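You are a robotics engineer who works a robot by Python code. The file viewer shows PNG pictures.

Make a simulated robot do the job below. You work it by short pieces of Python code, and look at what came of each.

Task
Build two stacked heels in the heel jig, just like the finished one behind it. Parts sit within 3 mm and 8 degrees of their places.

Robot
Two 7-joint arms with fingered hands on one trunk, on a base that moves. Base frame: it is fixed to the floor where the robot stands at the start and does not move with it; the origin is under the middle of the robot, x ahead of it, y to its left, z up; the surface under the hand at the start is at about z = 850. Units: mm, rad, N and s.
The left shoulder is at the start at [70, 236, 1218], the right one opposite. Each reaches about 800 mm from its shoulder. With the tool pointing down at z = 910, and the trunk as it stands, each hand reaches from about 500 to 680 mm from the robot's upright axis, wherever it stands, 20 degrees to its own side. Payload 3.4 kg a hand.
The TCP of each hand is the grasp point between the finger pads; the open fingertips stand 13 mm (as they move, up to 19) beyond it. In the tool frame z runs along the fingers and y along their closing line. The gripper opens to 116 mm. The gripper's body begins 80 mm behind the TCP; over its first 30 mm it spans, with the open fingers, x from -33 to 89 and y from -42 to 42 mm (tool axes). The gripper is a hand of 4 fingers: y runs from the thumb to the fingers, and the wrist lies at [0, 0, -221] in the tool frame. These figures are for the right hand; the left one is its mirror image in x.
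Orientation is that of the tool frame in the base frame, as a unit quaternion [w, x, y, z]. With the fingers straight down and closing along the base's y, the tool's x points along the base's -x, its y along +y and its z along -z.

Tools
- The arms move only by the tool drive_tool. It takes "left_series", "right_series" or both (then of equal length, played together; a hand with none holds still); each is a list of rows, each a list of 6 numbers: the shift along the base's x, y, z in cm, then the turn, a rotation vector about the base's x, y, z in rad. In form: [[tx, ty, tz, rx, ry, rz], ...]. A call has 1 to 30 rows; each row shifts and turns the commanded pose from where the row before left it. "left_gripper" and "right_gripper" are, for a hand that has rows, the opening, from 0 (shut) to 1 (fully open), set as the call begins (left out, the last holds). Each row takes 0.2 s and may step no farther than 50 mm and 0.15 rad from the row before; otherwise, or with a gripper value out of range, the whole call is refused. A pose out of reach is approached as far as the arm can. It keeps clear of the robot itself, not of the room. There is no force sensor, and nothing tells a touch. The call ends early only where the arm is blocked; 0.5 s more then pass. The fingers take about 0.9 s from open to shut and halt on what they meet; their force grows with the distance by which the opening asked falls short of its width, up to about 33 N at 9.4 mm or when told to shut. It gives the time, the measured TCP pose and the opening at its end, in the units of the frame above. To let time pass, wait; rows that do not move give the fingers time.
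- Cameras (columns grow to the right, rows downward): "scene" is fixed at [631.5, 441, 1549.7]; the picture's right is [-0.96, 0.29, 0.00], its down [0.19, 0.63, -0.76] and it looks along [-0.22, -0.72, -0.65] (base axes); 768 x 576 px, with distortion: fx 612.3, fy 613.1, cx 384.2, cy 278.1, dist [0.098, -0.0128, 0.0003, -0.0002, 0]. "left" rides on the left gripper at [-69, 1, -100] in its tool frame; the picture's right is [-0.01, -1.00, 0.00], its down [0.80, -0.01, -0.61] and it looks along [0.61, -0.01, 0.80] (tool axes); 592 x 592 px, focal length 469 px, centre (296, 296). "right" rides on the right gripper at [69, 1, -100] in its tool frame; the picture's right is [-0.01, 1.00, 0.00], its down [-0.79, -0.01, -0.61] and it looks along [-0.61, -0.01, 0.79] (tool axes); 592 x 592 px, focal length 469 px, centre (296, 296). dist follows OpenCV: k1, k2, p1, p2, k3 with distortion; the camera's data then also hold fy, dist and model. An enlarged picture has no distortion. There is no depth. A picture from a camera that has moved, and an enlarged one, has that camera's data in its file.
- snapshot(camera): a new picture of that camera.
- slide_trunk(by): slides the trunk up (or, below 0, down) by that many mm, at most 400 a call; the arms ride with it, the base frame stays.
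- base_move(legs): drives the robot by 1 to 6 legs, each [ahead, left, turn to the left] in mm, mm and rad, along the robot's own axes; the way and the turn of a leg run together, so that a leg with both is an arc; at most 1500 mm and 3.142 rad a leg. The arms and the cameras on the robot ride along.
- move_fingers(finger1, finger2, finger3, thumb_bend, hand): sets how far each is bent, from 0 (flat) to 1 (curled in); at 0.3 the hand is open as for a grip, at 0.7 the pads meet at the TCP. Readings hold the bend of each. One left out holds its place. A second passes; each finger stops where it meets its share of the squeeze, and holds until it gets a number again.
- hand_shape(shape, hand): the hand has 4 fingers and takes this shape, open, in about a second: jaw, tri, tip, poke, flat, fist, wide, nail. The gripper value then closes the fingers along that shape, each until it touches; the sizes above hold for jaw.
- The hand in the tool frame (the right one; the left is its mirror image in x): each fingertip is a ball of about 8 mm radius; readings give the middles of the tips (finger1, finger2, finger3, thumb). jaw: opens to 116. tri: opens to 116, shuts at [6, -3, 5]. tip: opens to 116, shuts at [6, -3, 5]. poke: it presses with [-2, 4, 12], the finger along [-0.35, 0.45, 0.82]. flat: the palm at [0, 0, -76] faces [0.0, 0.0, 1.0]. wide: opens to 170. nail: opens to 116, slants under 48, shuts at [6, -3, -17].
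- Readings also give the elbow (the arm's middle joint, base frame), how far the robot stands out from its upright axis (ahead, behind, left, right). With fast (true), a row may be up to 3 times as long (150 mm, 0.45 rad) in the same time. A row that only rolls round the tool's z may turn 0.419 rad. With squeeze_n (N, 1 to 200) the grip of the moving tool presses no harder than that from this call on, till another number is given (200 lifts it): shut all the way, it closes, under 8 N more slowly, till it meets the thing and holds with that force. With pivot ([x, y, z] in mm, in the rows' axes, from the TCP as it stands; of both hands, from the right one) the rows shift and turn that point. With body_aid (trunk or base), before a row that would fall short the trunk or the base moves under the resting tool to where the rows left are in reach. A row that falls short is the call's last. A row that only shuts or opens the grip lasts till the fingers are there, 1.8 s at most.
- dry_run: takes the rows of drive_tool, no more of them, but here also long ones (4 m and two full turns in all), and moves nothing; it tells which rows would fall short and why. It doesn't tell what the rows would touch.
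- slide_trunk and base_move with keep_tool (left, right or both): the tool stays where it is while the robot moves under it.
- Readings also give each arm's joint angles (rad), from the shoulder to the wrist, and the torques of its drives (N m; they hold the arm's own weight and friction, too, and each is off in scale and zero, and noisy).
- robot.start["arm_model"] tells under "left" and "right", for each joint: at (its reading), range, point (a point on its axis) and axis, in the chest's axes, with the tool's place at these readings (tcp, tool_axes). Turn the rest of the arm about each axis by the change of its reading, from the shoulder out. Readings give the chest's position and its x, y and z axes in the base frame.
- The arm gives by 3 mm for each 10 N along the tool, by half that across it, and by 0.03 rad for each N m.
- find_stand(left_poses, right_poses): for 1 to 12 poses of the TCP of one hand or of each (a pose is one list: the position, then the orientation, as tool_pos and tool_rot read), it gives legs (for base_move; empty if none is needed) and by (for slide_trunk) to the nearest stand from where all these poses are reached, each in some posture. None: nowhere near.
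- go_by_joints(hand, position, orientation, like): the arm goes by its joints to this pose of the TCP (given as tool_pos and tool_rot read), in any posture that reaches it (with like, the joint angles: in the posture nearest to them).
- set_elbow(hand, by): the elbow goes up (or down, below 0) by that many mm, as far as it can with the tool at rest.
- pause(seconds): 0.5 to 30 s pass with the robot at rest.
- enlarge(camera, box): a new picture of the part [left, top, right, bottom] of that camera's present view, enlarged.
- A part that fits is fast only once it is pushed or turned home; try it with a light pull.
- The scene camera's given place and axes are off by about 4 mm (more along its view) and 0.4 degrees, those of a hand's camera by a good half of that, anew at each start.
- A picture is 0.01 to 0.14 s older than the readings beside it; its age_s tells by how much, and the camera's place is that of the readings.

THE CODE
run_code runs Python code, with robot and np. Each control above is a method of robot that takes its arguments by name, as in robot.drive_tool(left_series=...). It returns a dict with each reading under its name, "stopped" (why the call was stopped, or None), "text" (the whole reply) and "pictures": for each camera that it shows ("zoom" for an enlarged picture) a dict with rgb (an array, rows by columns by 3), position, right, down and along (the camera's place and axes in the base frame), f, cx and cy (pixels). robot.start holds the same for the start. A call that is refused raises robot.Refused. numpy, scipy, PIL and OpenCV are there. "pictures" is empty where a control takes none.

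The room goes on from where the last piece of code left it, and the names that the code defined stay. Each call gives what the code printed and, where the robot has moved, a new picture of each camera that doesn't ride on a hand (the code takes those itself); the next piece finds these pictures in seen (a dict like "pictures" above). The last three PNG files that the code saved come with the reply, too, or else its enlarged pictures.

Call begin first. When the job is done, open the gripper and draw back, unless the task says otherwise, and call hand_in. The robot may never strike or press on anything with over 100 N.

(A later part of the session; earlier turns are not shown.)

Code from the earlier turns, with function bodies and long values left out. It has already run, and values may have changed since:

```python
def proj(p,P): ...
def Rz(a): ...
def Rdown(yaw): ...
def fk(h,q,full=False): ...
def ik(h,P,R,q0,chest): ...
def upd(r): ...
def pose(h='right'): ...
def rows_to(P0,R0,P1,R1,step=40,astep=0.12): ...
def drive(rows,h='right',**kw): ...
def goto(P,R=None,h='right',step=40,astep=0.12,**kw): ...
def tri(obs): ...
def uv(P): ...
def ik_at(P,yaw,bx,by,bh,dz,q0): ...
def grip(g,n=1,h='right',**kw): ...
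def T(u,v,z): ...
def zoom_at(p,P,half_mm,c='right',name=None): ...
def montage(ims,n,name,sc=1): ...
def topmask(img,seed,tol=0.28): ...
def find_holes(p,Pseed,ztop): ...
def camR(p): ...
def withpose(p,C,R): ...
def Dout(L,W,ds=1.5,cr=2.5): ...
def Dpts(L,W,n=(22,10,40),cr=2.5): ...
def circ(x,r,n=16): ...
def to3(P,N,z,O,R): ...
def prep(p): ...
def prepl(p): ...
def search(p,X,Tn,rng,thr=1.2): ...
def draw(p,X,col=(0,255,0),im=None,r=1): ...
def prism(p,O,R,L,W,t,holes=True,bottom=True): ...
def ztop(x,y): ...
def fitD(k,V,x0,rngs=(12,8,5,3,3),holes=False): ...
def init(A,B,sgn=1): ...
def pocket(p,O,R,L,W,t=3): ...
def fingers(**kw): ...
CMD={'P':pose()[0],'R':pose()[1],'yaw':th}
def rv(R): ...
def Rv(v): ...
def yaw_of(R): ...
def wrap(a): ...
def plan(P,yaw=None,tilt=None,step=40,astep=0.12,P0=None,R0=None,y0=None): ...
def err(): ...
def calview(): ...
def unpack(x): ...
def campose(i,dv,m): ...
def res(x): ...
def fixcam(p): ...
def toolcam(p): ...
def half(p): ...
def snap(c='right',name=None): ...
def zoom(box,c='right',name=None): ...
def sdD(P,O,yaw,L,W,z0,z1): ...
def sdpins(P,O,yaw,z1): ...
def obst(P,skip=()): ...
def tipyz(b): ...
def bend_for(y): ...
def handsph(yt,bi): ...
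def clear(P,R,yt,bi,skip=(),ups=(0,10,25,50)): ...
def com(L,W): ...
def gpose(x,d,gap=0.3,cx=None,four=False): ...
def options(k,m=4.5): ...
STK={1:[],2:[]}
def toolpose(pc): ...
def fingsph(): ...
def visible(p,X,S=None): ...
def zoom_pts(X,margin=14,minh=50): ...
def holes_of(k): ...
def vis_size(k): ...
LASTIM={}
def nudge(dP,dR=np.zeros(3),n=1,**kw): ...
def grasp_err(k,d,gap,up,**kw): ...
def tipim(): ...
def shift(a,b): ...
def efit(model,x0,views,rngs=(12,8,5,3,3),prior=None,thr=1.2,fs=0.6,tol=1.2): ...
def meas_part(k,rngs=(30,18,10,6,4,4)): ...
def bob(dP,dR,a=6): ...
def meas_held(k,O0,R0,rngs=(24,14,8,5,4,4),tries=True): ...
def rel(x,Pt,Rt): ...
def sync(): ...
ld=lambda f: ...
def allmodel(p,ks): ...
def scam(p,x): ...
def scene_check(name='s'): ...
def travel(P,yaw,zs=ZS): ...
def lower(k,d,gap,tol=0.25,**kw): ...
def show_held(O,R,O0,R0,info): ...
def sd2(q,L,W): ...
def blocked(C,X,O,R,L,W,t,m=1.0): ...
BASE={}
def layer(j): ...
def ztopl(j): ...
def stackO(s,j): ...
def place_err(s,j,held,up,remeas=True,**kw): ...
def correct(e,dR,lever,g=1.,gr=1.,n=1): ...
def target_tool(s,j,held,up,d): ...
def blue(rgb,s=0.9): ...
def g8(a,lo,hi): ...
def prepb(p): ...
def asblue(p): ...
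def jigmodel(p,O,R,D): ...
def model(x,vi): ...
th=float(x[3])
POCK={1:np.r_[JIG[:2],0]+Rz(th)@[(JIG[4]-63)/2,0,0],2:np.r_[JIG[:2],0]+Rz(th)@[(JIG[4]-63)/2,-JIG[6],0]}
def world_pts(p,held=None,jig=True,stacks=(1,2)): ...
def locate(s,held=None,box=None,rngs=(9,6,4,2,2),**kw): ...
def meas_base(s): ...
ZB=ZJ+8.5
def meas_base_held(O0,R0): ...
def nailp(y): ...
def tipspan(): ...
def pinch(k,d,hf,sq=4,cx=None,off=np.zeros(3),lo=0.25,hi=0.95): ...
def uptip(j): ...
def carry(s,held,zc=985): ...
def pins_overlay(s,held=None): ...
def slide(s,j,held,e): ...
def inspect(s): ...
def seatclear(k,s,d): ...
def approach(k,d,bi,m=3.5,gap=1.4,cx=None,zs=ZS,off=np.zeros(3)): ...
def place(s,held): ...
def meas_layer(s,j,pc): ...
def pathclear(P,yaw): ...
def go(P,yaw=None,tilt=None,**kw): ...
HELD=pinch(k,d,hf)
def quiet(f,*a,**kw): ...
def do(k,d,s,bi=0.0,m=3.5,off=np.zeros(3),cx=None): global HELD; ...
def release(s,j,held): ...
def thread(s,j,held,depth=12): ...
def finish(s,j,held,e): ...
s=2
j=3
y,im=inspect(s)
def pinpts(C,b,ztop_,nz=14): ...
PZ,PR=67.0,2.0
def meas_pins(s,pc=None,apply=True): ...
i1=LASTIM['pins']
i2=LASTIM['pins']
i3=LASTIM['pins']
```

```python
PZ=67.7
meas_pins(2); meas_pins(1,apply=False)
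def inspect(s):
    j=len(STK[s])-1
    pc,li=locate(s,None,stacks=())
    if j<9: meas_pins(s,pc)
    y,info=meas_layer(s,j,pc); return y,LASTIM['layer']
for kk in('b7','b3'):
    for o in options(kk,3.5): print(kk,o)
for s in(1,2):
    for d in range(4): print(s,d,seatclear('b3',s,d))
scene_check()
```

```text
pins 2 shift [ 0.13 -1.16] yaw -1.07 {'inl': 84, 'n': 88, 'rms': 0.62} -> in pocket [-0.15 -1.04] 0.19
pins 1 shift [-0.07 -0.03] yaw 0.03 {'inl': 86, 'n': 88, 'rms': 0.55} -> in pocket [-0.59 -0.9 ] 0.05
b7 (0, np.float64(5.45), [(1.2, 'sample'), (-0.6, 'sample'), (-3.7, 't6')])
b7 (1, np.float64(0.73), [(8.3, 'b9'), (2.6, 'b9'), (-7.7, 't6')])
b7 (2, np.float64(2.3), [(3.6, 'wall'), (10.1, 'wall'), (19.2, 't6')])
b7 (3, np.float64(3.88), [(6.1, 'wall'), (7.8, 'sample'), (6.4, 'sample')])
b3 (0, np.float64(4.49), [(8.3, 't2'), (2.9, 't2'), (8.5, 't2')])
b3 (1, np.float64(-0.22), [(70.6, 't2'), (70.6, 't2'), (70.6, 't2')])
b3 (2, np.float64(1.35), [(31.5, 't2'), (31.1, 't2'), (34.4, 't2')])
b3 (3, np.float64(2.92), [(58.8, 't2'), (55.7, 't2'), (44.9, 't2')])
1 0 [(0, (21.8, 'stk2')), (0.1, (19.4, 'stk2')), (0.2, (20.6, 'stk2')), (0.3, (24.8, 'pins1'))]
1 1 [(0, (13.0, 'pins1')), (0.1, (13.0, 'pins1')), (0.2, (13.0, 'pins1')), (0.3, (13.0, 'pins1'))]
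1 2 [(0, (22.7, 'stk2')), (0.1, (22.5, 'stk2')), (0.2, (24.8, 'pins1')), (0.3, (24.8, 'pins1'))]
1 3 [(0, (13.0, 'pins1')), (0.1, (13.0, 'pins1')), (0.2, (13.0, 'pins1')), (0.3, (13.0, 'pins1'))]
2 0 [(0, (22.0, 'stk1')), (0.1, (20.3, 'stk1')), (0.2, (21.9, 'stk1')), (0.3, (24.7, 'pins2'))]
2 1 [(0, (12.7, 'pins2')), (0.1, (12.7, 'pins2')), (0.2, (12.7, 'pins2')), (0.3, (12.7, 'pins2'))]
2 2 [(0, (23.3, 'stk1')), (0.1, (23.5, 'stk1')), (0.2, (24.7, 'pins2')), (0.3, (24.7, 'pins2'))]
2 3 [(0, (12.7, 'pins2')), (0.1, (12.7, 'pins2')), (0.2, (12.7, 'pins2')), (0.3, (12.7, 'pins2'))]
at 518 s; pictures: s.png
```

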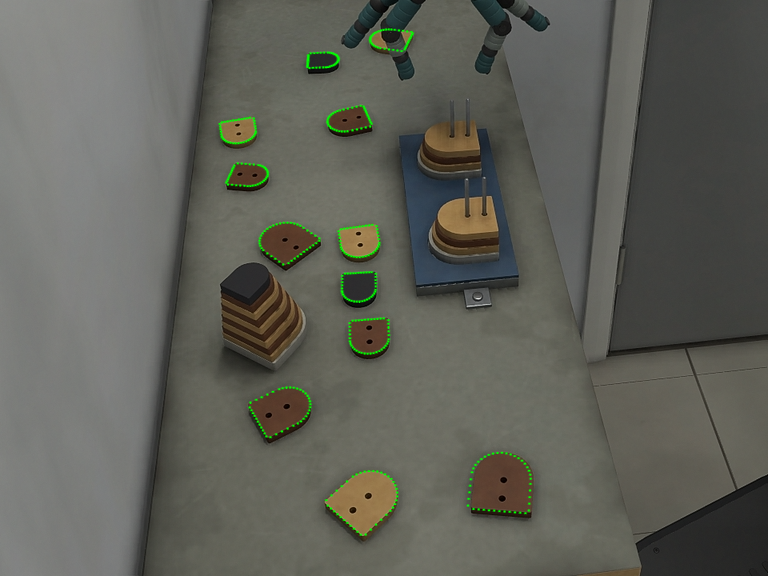

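```python
clear.__defaults__=((),(0,10,25,40,55,70,90))
y=do('b7',1,2)
```

```text
seat {0: (12.7, 'pins2'), 0.1: (12.7, 'pins2'), 0.2: (12.7, 'pins2'), 0.3: (12.7, 'pins2')}
b7 clear (9.4, 'b9') yaw 0.73
[0.967, 1.194, -1.108, 1.658, -1.792, 1.489, 1.609] [[18.6, 95.9, -15.3], [-19.0, 37.7, 4.4], [-18.8, -37.1, 4.7], [18.4, -91.3, -11.0]]
b7 up 16 dP [-0.31 -0.03  0.76] dR [-1.7  6.5  1.3] {'inl': 124, 'n': 135, 'rms': 0.69} [-0.3 -0.5  0.6] 0.0026
O0 [-19.33  25.54   6.69]
span -1.4 [[-18.6, 32.7, 5.2], [-19.0, -32.9, 5.2]]
t 528.5 dO [-0.34 -0.35 -0.05] rot [0.2 0.  0.1] {'inl': 115, 'n': 123, 'rms': 0.62} [[-18.6, 32.7, 5.2], [-19.0, -32.9, 5.2]]
t 530.6 dO [0.02 0.08 0.25] rot [-0.1  0.4 -0.1] {'inl': 114, 'n': 124, 'rms': 0.66} [[-18.6, 32.7, 5.2], [-19.0, -32.9, 5.2]]
b7 up 0 dP [ 0.34  0.24 -0.77] dR [-1.4  6.5  0.6] {'inl': 124, 'n': 136, 'rms': 0.67} [-0.2 -0.6  0.3] -0.0003
[1.049, 1.981, -1.257, 2.314, -1.522, 1.304, 0.707] clear at seat (12.5, 'pins2')
open 3.9 3.8
pins 2 shift [ 0.14 -0.04] yaw -0.1 {'inl': 83, 'n': 88, 'rms': 0.54} -> in pocket [-0.01 -1.05] 0.08
layer 2 4 b7 off [-0.11 -0.45 -0.22] rot deg [-0.1  0.1  0.2] {'inl': 82, 'n': 102, 'rms': 0.36}
b7 up 0 e [0.02 0.35 0.19] dR [ 0.1  2.7 -1.4] O [-19.57  25.26   6.84] {'inl': 411, 'n': 601, 'rms': 0.31, 'x': [-0.1, 1.0, -0.4, 2.8, 0.1, -1.5]}
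at 548 s; pictures: scene, a.png
```

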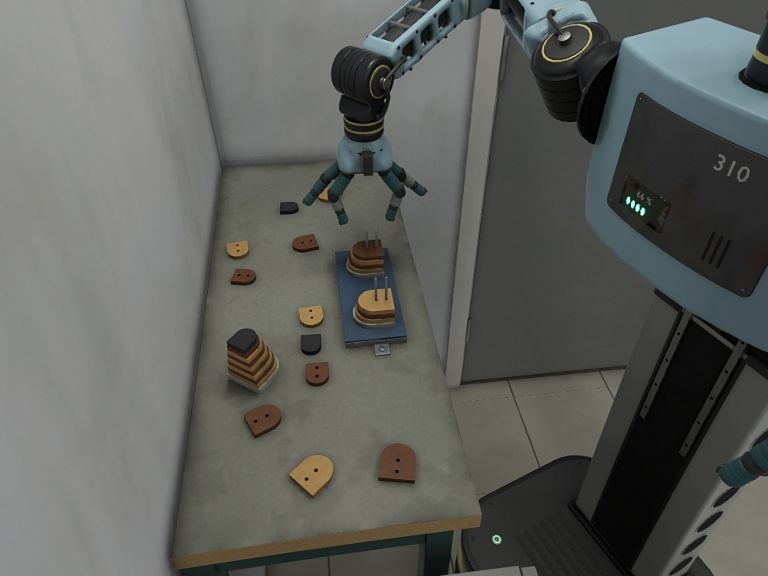

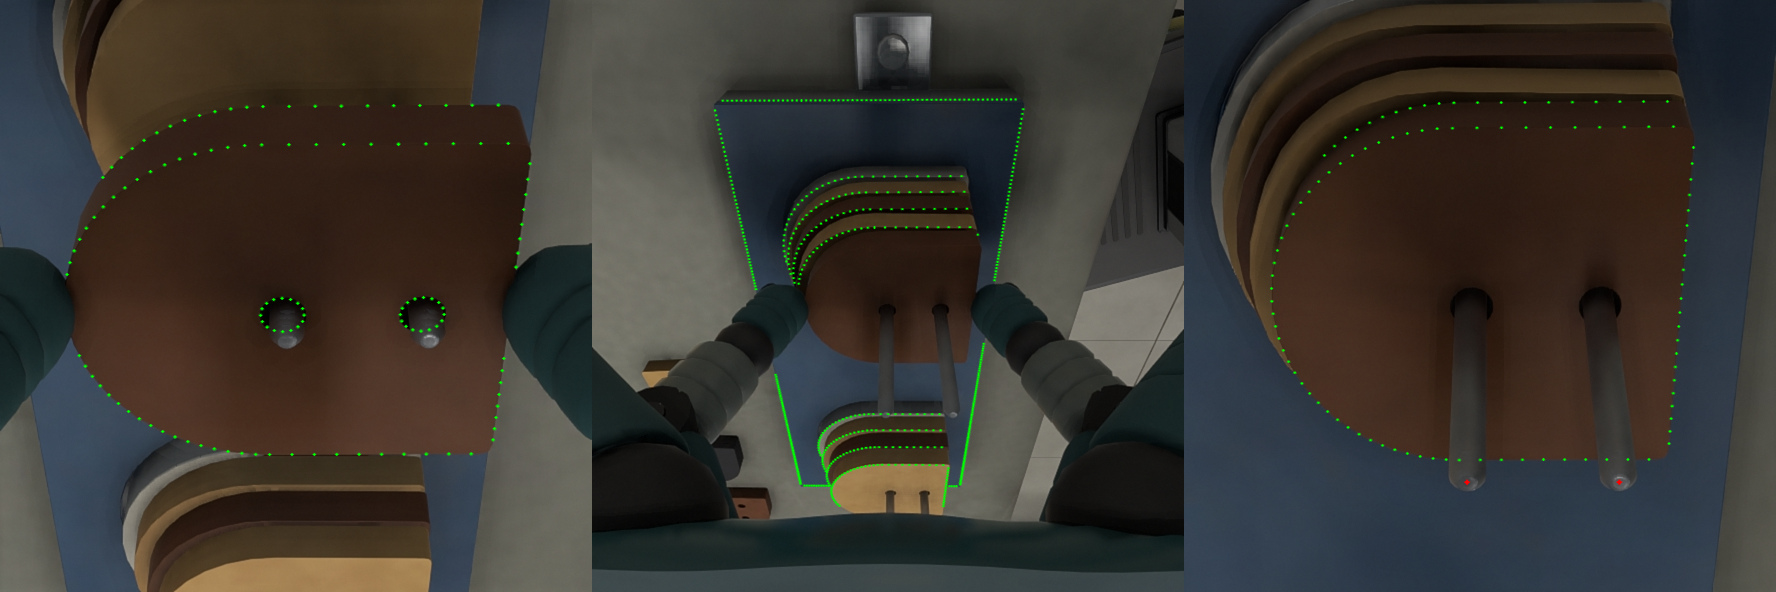

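```python
y=do('b3',3,1)
for kk in('t2','t15'):
    for o in options(kk,3.5): print(kk,o)
```

```text
seat {0: (13.0, 'pins1'), 0.1: (13.0, 'pins1'), 0.2: (13.0, 'pins1'), 0.3: (13.0, 'pins1')}
b3 clear (59.4, 't2') yaw 2.92
[1.218, 0.463, -1.442, 1.705, -1.885, 1.581, 0.223] [[18.6, 95.9, -15.3], [-18.5, 37.0, 4.5], [-19.6, -37.5, 4.5], [18.4, -91.3, -11.0]]
b3 up 16 dP [-0.54  0.54 -1.29] dR [-6.   1.   1.1] {'inl': 121, 'n': 135, 'rms': 0.56} [-1.5  0.9 -1.5] -0.0004
O0 [-18.92 -25.42   6.75]
span -3.7 [[-19.0, 31.4, 4.8], [-19.2, -31.9, 5.2]]
t 560.5 dO [ 0.02 -0.33  0.15] rot [-0.2  0.1 -0.1] {'inl': 111, 'n': 122, 'rms': 0.64} [[-19.0, 31.4, 4.8], [-19.2, -31.9, 5.2]]
t 562.5 dO [0.19 0.09 0.14] rot [0.3 0.2 0.2] {'inl': 108, 'n': 121, 'rms': 0.69} [[-19.0, 31.4, 4.8], [-19.2, -31.9, 5.2]]
b3 up 0 dP [ 0.07 -0.06 -0.71] dR [-4.4 -0.4  1.1] {'inl': 121, 'n': 136, 'rms': 0.62} [-1.4  0.2  0.6] -0.0012
[1.22, 1.389, -1.3, 2.351, -1.662, 1.564, -1.841] clear at seat (12.4, 'pins1')
open 4.9 3.5
pins 1 shift [0.07 0.32] yaw 0.12 {'inl': 85, 'n': 88, 'rms': 0.47} -> in pocket [-0.45 -0.57] 0.13
layer 1 4 b3 off [-0.71 -0.56 -0.2 ] rot deg [ 0.1 -0.  -0.1] {'inl': 82, 'n': 102, 'rms': 0.45}
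b3 up 0 e [0.68 0.2  0.33] dR [-4.6 10.  -1.1] O [-18.41 -25.64   7.56] {'inl': 396, 'n': 616, 'rms': 0.25, 'x': [0.4, -0.3, -0.9, -1.2, -0.4, -0.3]}
t2 (0, np.float64(3.86), [(22.1, 'b4'), (22.4, 'b4'), (32.2, 'b4')])
t2 (1, np.float64(5.43), [(84.3, 'b4'), (84.3, 'b4'), (84.3, 'b4')])
t2 (2, np.float64(0.72), [(10.4, 'b4'), (10.1, 'b4'), (21.4, 'b4')])
t2 (3, np.float64(2.29), [(52.8, 'b5'), (54.0, 'b5'), (59.6, 'b4')])
t15 (0, np.float64(-0.35), [(44.7, 'k2'), (44.7, 'k2'), (44.7, 'k2')])
t15 (1, np.float64(1.22), [(34.6, 'wall2'), (34.6, 'wall2'), (34.6, 'wall2')])
t15 (2, np.float64(2.79), [(20.8, 'k2'), (12.9, 'k2'), (2.6, 'k2')])
t15 (3, np.float64(4.36), [(13.8, 'k2'), (8.0, 'k2'), (-0.2, 'k2')])
at 583 s; pictures: scene, a.png
```

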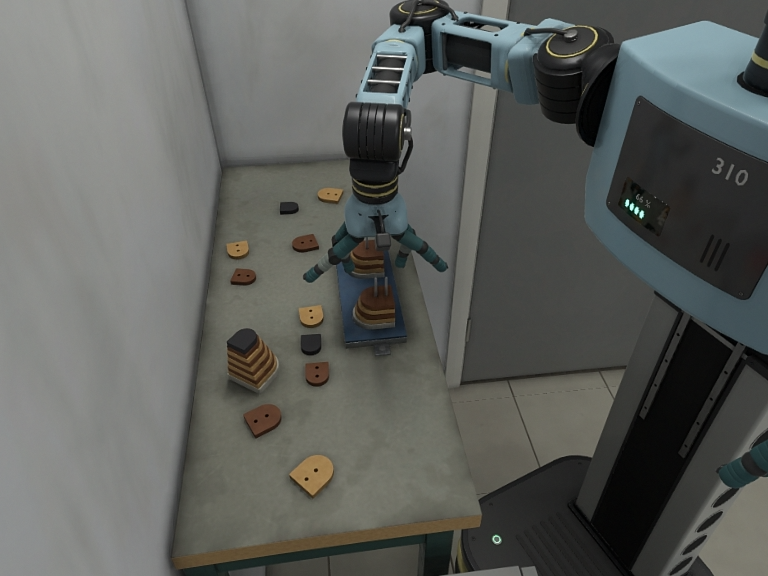

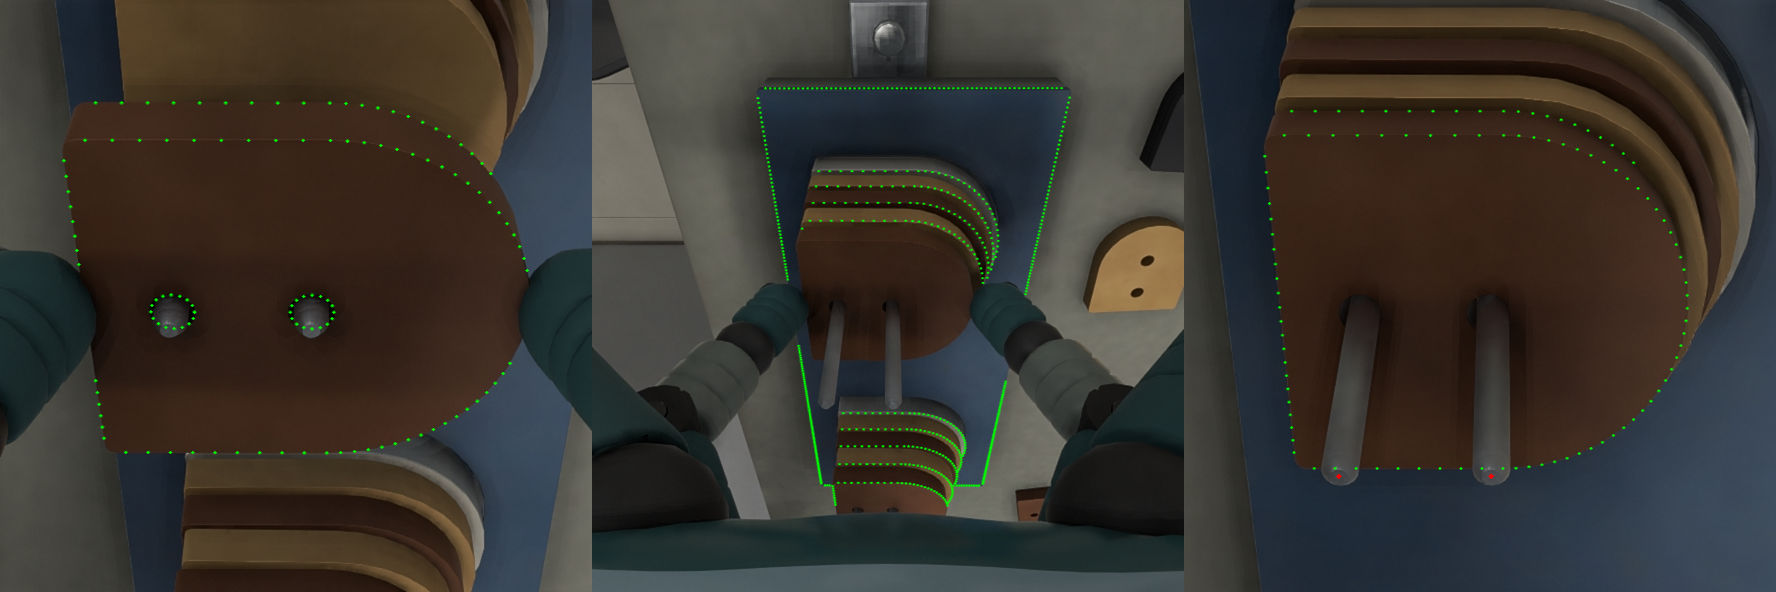

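```python
y=do('t2',3,1)
```

```text
seat {0: (13.0, 'pins1'), 0.1: (13.0, 'pins1'), 0.2: (13.0, 'pins1'), 0.3: (13.0, 'pins1')}
t2 clear (53.1, 'b5') yaw 2.29
[1.258, 0.398, -1.398, 1.307, -1.859, 1.546, 0.517] [[18.6, 95.9, -15.3], [-19.5, 36.2, 4.8], [-18.7, -37.0, 5.3], [18.4, -91.3, -11.0]]
t2 up 16 dP [ 0.8   0.24 -1.38] dR [-4.9  1.9  0.3] {'inl': 127, 'n': 136, 'rms': 0.65} [1.  0.5 0.3] -0.0003
O0 [-19.05 -24.34   6.78]
span -2.7 [[-19.7, 31.3, 4.8], [-18.9, -30.0, 5.7]]
t 599.1 dO [-0.11  0.52  0.38] rot [-0.1  0.1  0.1] {'inl': 118, 'n': 122, 'rms': 0.66} [[-19.7, 31.3, 4.8], [-18.9, -30.0, 5.7]]
t 601.1 dO [ 0.   -0.28 -0.35] rot [-0.2  0.3  0.1] {'inl': 119, 'n': 123, 'rms': 0.68} [[-19.7, 31.3, 4.8], [-19.8, -30.9, 5.8]]
t2 up 0 dP [ 0.31  0.24 -0.66] dR [-4.9  1.7  1.1] {'inl': 125, 'n': 136, 'rms': 0.64} [ 1.2 -0.4  0.1] -0.0009
[1.23, 1.382, -1.302, 2.353, -1.651, 1.58, -1.827] clear at seat (12.3, 'pins1')
open 3.2 3.8
pins 1 shift [-0.   -0.13] yaw 0.02 {'inl': 84, 'n': 88, 'rms': 0.46} -> in pocket [-0.45 -0.71] 0.15
layer 1 5 t2 off [-0.03 -0.25 -0.01] rot deg [-0.1  0.1 -0.1] {'inl': 90, 'n': 102, 'rms': 0.36}
t2 up 0 e [-0.01 -0.03  0.11] dR [-2.2  2.9  4.6] O [-18.82 -23.98   6.48] {'inl': 406, 'n': 661, 'rms': 0.31, 'x': [0.8, 1.5, -0.2, -2.7, -0.2, -1.1]}
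at 621 s; pictures: scene, a.png
```

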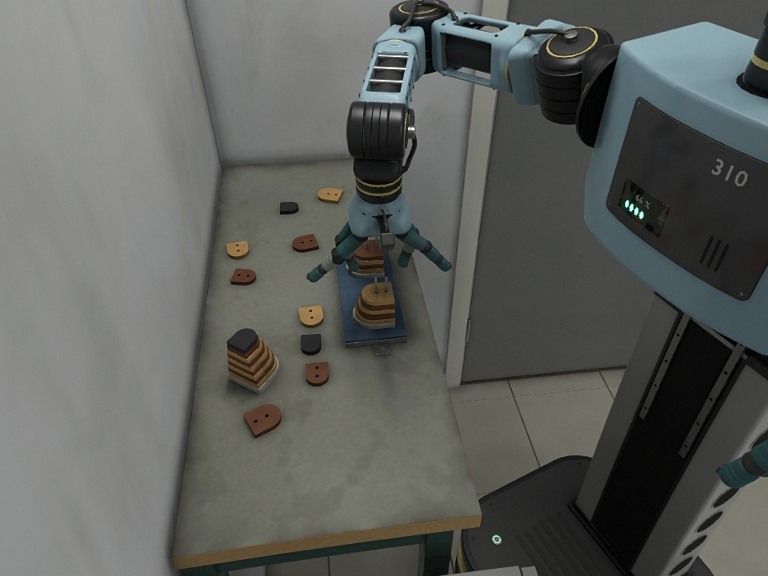

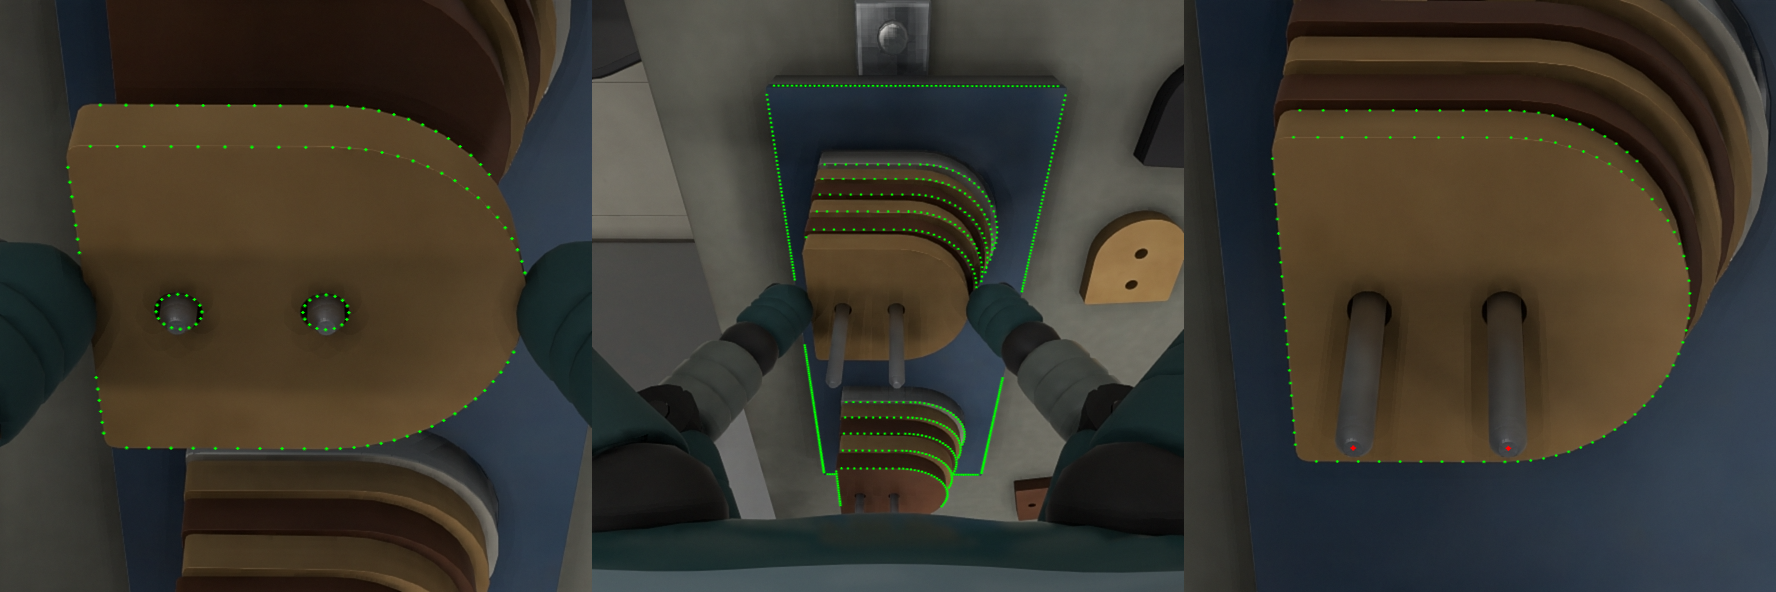

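```python
y=do('t15',1,2)
for kk in('b11','b4'):
    for o in options(kk,3.5): print(kk,o)
```

```text
seat {0: (12.5, 'pins2'), 0.1: (12.5, 'pins2'), 0.2: (12.5, 'pins2'), 0.3: (12.5, 'pins2')}
t15 clear (34.6, 'wall2') yaw 1.22
[1.171, 1.899, -1.607, 1.435, -1.372, 1.183, 0.194] [[18.6, 95.9, -15.3], [-18.7, 36.4, 5.7], [-18.3, -35.9, 4.2], [18.4, -91.3, -11.0]]
t15 up 16 dP [-0.18 -0.4  -0.03] dR [-2.8  2.2  3.7] {'inl': 128, 'n': 135, 'rms': 0.65} [-2.3 -0.7 -0.4] -0.0013
O0 [-19.08  23.87   6.42]
span -0.6 [[-19.2, 29.8, 5.1], [-18.9, -33.6, 5.7]]
t 636.8 dO [-0.16 -1.51  0.1 ] rot [ 0.   0.2 -0.2] {'inl': 119, 'n': 127, 'rms': 0.62} [[-19.2, 29.8, 5.1], [-18.9, -33.6, 5.7]]
t 638.8 dO [0.06 0.08 0.1 ] rot [ 0.1  0.6 -0.1] {'inl': 112, 'n': 123, 'rms': 0.69} [[-19.2, 29.8, 5.1], [-18.8, -32.4, 5.2]]
t15 up 0 dP [ 0.25  0.05 -0.41] dR [-2.3  1.9  3.2] {'inl': 129, 'n': 136, 'rms': 0.62} [-0.6 -0.2 -1.4] -0.0007
[1.227, 1.977, -1.391, 2.335, -1.557, 1.368, 0.721] clear at seat (13.6, 'pins2')
open 4.7 4.6
pins 2 shift [0.02 0.02] yaw 0.03 {'inl': 82, 'n': 88, 'rms': 0.58} -> in pocket [ 0.01 -1.04] 0.12
layer 2 5 t15 off [-0.58 -0.42 -0.23] rot deg [-0.  -0.1  0.4] {'inl': 92, 'n': 103, 'rms': 0.38}
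t15 up 0 e [ 0.22 -0.08 -0.07] dR [-0.4  2.  -6.3] O [-19.29  22.42   6.69] {'inl': 491, 'n': 682, 'rms': 0.36, 'x': [-0.6, -0.5, 1.0, 2.7, 0.6, -0.9]}
b11 (0, np.float64(0.21), [(0.6, 'jig'), (-5.1, 'jig'), (-7.3, 'jig')])
b11 (1, np.float64(1.79), [(9.2, 't10'), (9.7, 't10'), (23.4, 't10')])
b11 (2, np.float64(3.36), [(21.3, 'k2'), (25.7, 'k2'), (36.7, 'jig')])
b11 (3, np.float64(4.93), [(9.8, 'tabs'), (3.9, 'tabs'), (7.8, 'tabs')])
b4 (0, np.float64(3.58), [(-2.3, 'wall'), (-2.3, 'wall'), (-2.3, 'wall')])
b4 (1, np.float64(5.15), [(24.9, 'sample'), (24.9, 'sample'), (24.9, 'sample')])
b4 (2, np.float64(0.44), [(-18.8, 'sample'), (-21.2, 'sample'), (-15.5, 'sample')])
b4 (3, np.float64(2.01), [(-3.0, 'wall'), (2.6, 'b5'), (5.6, 'b5')])
at 657 s; pictures: scene, a.png
```

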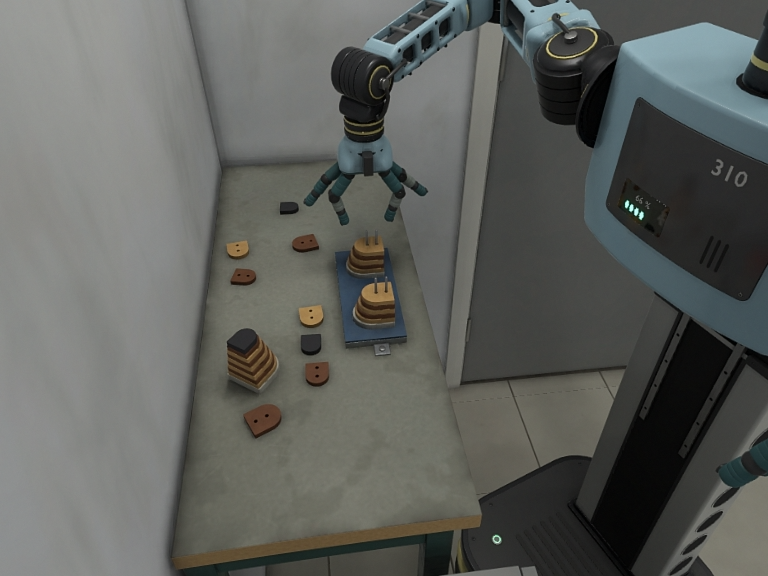

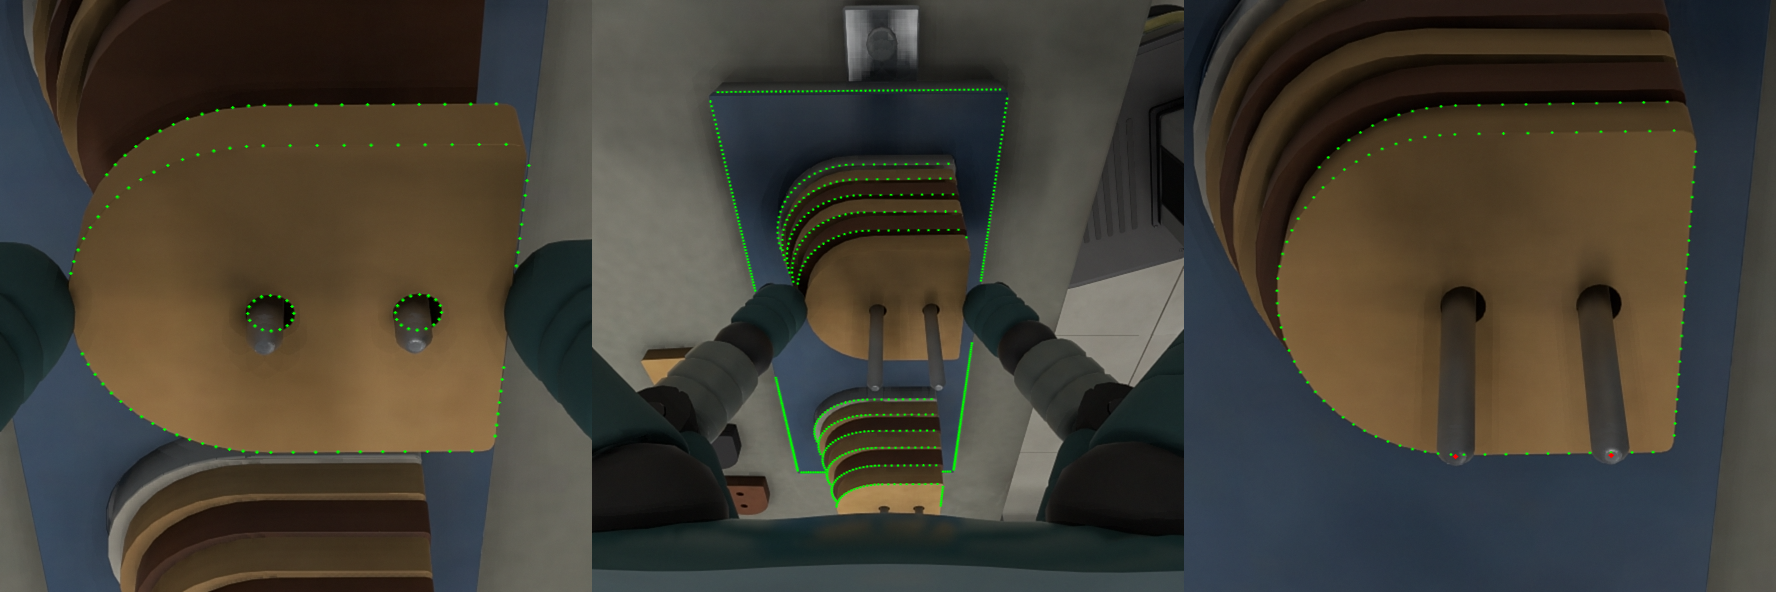

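```python
y=do('b11',1,2)
```

```text
seat {0: (12.5, 'pins2'), 0.1: (12.5, 'pins2'), 0.2: (12.5, 'pins2'), 0.3: (12.5, 'pins2')}
b11 clear (10.2, 't10') yaw 1.79
[1.079, 1.674, -1.398, 1.663, -1.55, 1.253, 0.127] [[18.6, 95.9, -15.3], [-18.9, 33.4, 5.1], [-18.4, -34.7, 5.2], [18.4, -91.3, -11.0]]
b11 up 16 dP [-0.09  0.46  0.17] dR [ 1.7  1.4 -3. ] {'inl': 119, 'n': 136, 'rms': 0.72} [ 0.4 -0.6  0.3] 0.0024
O0 [-18.78  22.4    6.6 ]
span -2.4 [[-19.2, 28.3, 4.9], [-18.5, -30.3, 4.8]]
t 668.2 dO [ 0.21 -1.02  0.19] rot [0.1 0.1 0.1] {'inl': 98, 'n': 121, 'rms': 0.72} [[-19.2, 28.3, 4.9], [-18.5, -30.3, 4.8]]
t 670.4 dO [ 0.2  -0.63 -0.69] rot [-0.1  0.4 -0.1] {'inl': 106, 'n': 124, 'rms': 0.73} [[-18.0, 28.6, 4.6], [-19.3, -31.9, 5.2]]
b11 up 0 dP [ 0.04 -0.33 -0.65] dR [ 2.5  1.1 -4.1] {'inl': 116, 'n': 136, 'rms': 0.71} [ 0.3 -0.9 -0.1] 0.0032
[1.23, 1.97, -1.388, 2.332, -1.557, 1.374, 0.717] clear at seat (13.8, 'pins2')
open 4.4 3.3
pins 2 shift [0.12 0.19] yaw -0.2 {'inl': 87, 'n': 88, 'rms': 0.53} -> in pocket [ 0.13 -0.78] -0.08
layer 2 6 b11 off [ 0.15  0.15 -0.24] rot deg [ 0.   0.3 -0. ] {'inl': 81, 'n': 102, 'rms': 0.37}
b11 up 0 e [-0.18 -0.52 -0.42] dR [0.  2.4 1.3] O [-18.44  20.75   6.35] {'inl': 535, 'n': 735, 'rms': 0.31, 'x': [1.1, -1.2, -0.5, 2.7, 3.1, -1.9]}
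at 685 s; pictures: scene, a.png
```

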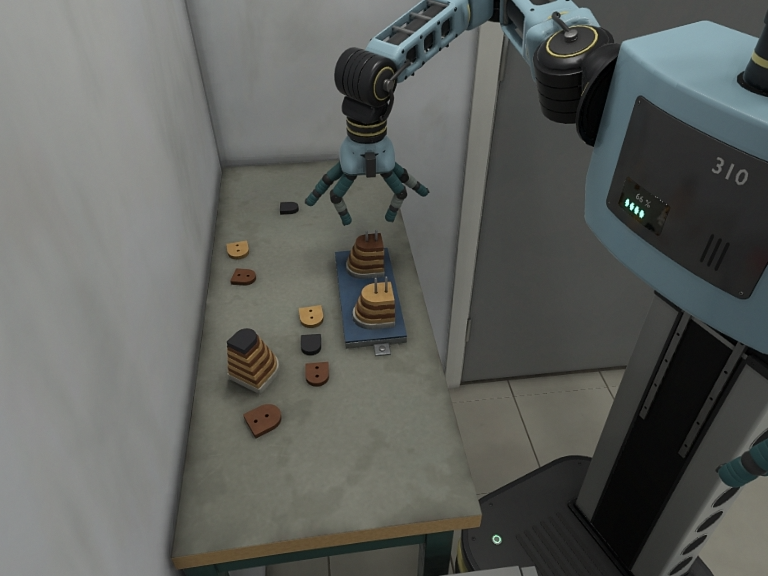

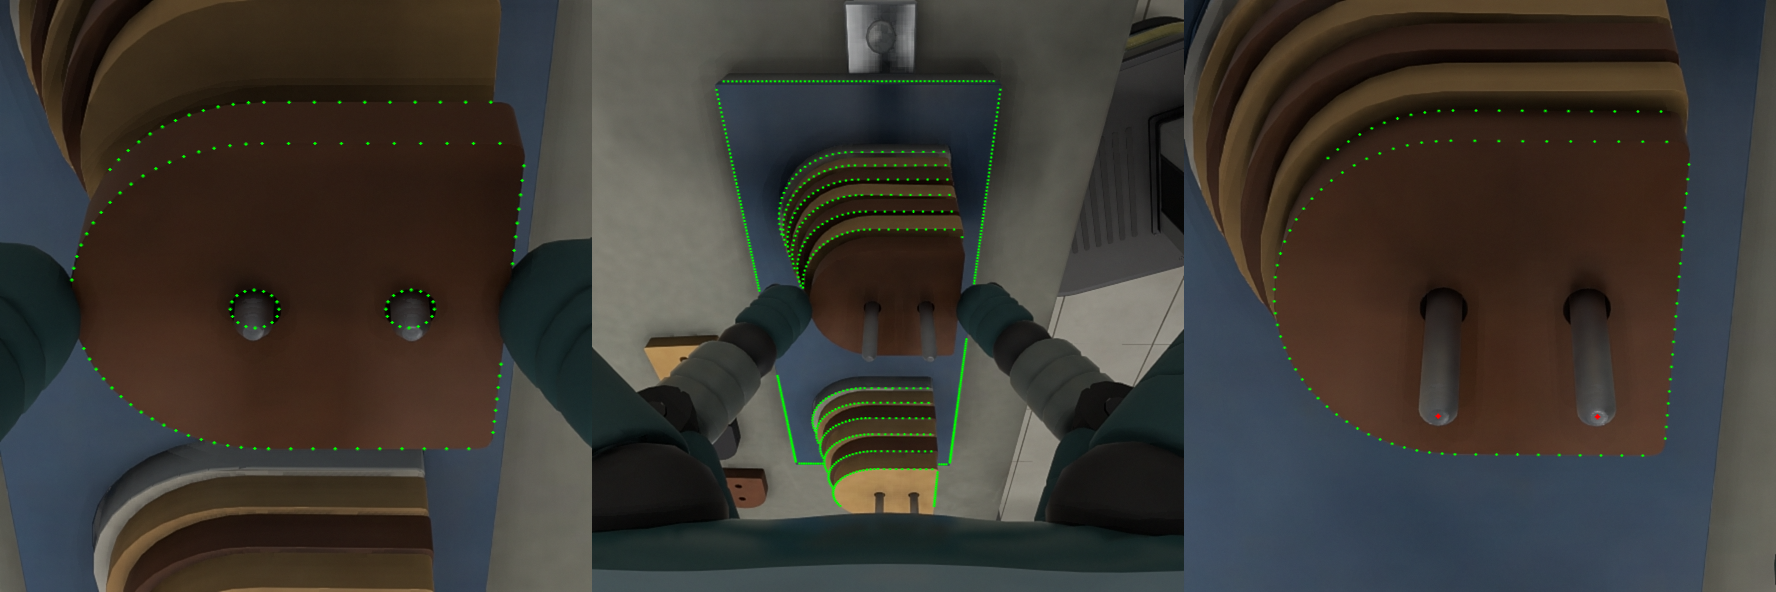

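```python
_go2=go
def go(P,yaw=None,tilt=None,**kw):
    P=np.array(P,float)
    if yaw is not None and abs(yaw-CMD['yaw'])>0.5:
        u0,v0,_=uv(CMD['P']); u1,v1,_=uv(P)
        if u0>590 or v0<-490: _go2(T(min(u0,570),max(v0,-470),CMD['P'][2]),CMD['yaw'],None,**kw)
        if u1>590 or v1<-490: _go2(T(min(u1,570),max(v1,-470),P[2]),yaw,tilt,**kw)
    return _go2(P,yaw,tilt,**kw)
y=do('b4',1,1)
for kk in('t6','t10'):
    for o in options(kk,3.0): print(kk,o)
```

```text
seat {0: (13.0, 'pins1'), 0.1: (13.0, 'pins1'), 0.2: (13.0, 'pins1'), 0.3: (13.0, 'pins1')}
b4 clear (25.6, 'sample') yaw 5.15
[1.293, 0.55, -1.435, 1.299, -1.796, 1.496, -2.496] [[18.6, 95.9, -15.3], [-19.6, 34.9, 4.2], [-19.2, -35.2, 4.5], [18.4, -91.3, -11.0]]
b4 up 16 dP [ 0.15 -0.57  0.22] dR [-0.7  0.7 -4.5] {'inl': 130, 'n': 136, 'rms': 0.61} [ 1.3  0.2 -0.4] -0.0009
O0 [-19.31  21.89   6.62]
span -3.2 [[-19.0, 29.2, 5.3], [-19.2, -28.6, 5.0]]
t 705.1 dO [-0.44  0.29  0.09] rot [ 0.1 -0.2  0. ] {'inl': 110, 'n': 119, 'rms': 0.62} [[-19.0, 29.2, 5.3], [-19.2, -28.6, 5.0]]
t 707.2 dO [ 0.09 -0.19  0.02] rot [-0.1  1.1 -0.2] {'inl': 116, 'n': 122, 'rms': 0.78} [[-19.0, 29.2, 5.3], [-18.8, -30.5, 5.5]]
b4 up 0 dP [-0.52 -0.51 -0.58] dR [-4.2  2.8  2.4] {'inl': 128, 'n': 136, 'rms': 0.57} [ 0.1  0.3 -0.6] 0.0018
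[1.093, 1.576, -1.194, 2.4, -1.635, 1.489, 1.178] clear at seat (13.0, 'pins1')
open 3.2 3.9
pins 1 shift [-0.17 -0.21] yaw -0.0 {'inl': 88, 'n': 88, 'rms': 0.5} -> in pocket [-0.62 -0.92] 0.15
layer 1 6 b4 off [-0.42  0.65 -0.43] rot deg [-0.1  0.2  0.3] {'inl': 87, 'n': 103, 'rms': 0.42}
b4 up 0 e [ 0.55 -0.48  0.05] dR [ 3.6  4.  -2.9] O [-19.77  21.81   7.58] {'inl': 208, 'n': 339, 'rms': 0.33, 'x': [0.4, -0.1, 0.2, 0.4, 2.1, -0.3]}
t6 (0, np.float64(1.64), [(0.6, 'jig'), (-5.1, 'jig'), (-8.3, 'jig')])
t6 (1, np.float64(3.21), [(1.4, 'k1'), (1.4, 'k1'), (1.4, 'k1')])
t6 (2, np.float64(4.78), [(-24.4, 'stk1'), (-22.1, 'stk1'), (-9.5, 'stk1')])
t6 (3, np.float64(0.07), [(1.4, 'k1'), (1.4, 'k1'), (-1.5, 'jig')])
t10 (0, np.float64(1.71), [(-53.5, 'wall'), (-44.9, 'wall'), (-27.7, 'wall')])
t10 (1, np.float64(3.28), [(-62.0, 'wall'), (-62.0, 'wall'), (-62.0, 'wall')])
t10 (2, np.float64(4.85), [(-43.0, 'wall'), (-34.5, 'wall'), (-17.3, 'wall')])
t10 (3, np.float64(0.14), [(7.9, 'wall'), (7.9, 'wall'), (7.9, 'wall')])
at 731 s; pictures: scene, a.png
```

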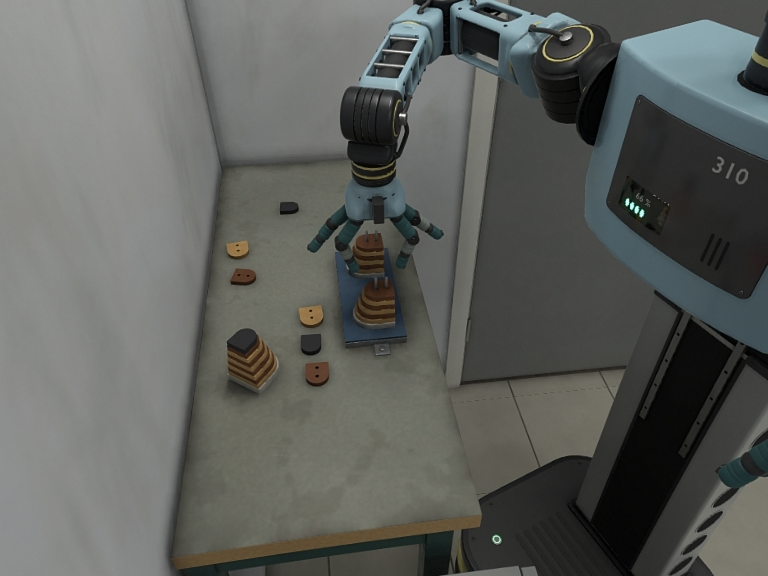

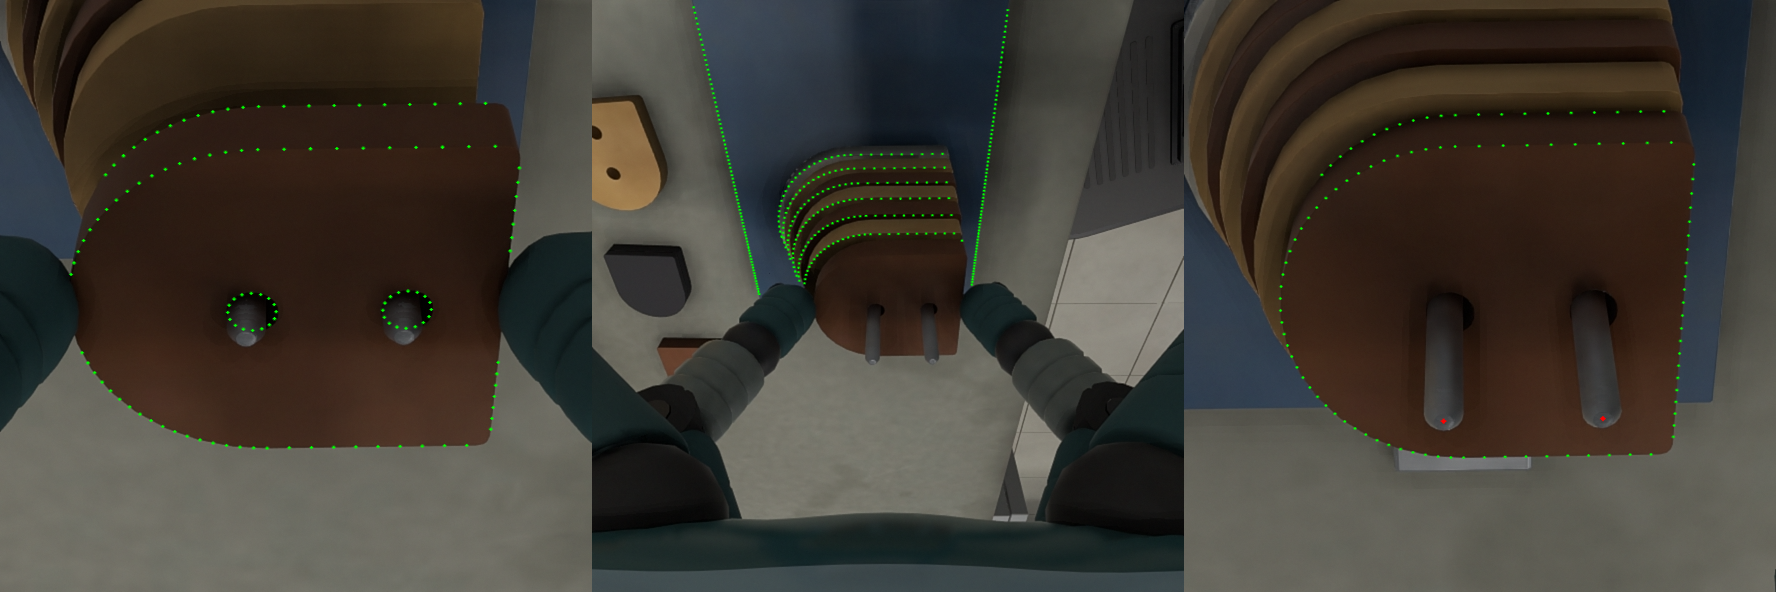

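```python
y=do('t6',1,2,m=2.6,off=T(0,-0.6,0))
```

```text
seat {0: (12.4, 'pins2'), 0.1: (12.4, 'pins2'), 0.2: (12.4, 'pins2'), 0.3: (12.4, 'pins2')}
t6 clear (2.8, 'k1') yaw 3.21
[1.122, 1.244, -1.333, 1.813, -1.754, 1.421, -0.719] [[18.6, 95.9, -15.3], [-19.1, 31.2, 5.3], [-18.5, -31.3, 4.8], [18.4, -91.3, -11.0]]
t6 up 16 dP [-0.71  0.97 -0.77] dR [-0.9 -0.3  0.8] {'inl': 129, 'n': 136, 'rms': 0.66} [ 0.1  0.8 -1.1] -0.0002
O0 [-18.72  20.93   6.87]
span -2.3 [[-19.0, 28.2, 5.3], [-19.9, -27.5, 5.3]]
t 742.9 dO [0.03 0.29 0.2 ] rot [ 0.2 -0.   0. ] {'inl': 109, 'n': 119, 'rms': 0.69} [[-19.0, 28.2, 5.3], [-19.9, -27.5, 5.3]]
t 745.0 dO [0.1  0.5  0.55] rot [ 0.9  0.1 -0.2] {'inl': 109, 'n': 119, 'rms': 0.65} [[-19.5, 29.2, 5.2], [-19.0, -25.7, 5.0]]
t6 up 0 dP [ 0.25  0.09 -0.85] dR [-3.1 -0.5  1.3] {'inl': 126, 'n': 136, 'rms': 0.68} [ 0.5 -0.5 -1.2] 0.0006
[1.147, 1.97, -1.309, 2.321, -1.529, 1.372, 0.721] clear at seat (11.0, 'pins2')
open 3.0 3.7
pins 2 shift [-0.23 -0.02] yaw -0.01 {'inl': 79, 'n': 88, 'rms': 0.51} -> in pocket [-0.1 -0.8] -0.09
layer 2 7 t6 off [-0.13  0.19 -0.39] rot deg [-0.1 -0.1  0.3] {'inl': 94, 'n': 104, 'rms': 0.36}
t6 up 0 e [-0.05  0.01 -0.13] dR [ 0.6 -4.1 -4.8] O [-18.47  21.86   7.93] {'inl': 595, 'n': 805, 'rms': 0.37, 'x': [1.0, -0.1, 0.3, 3.1, 5.6, -1.2]}
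at 761 s; pictures: scene, a.png
```

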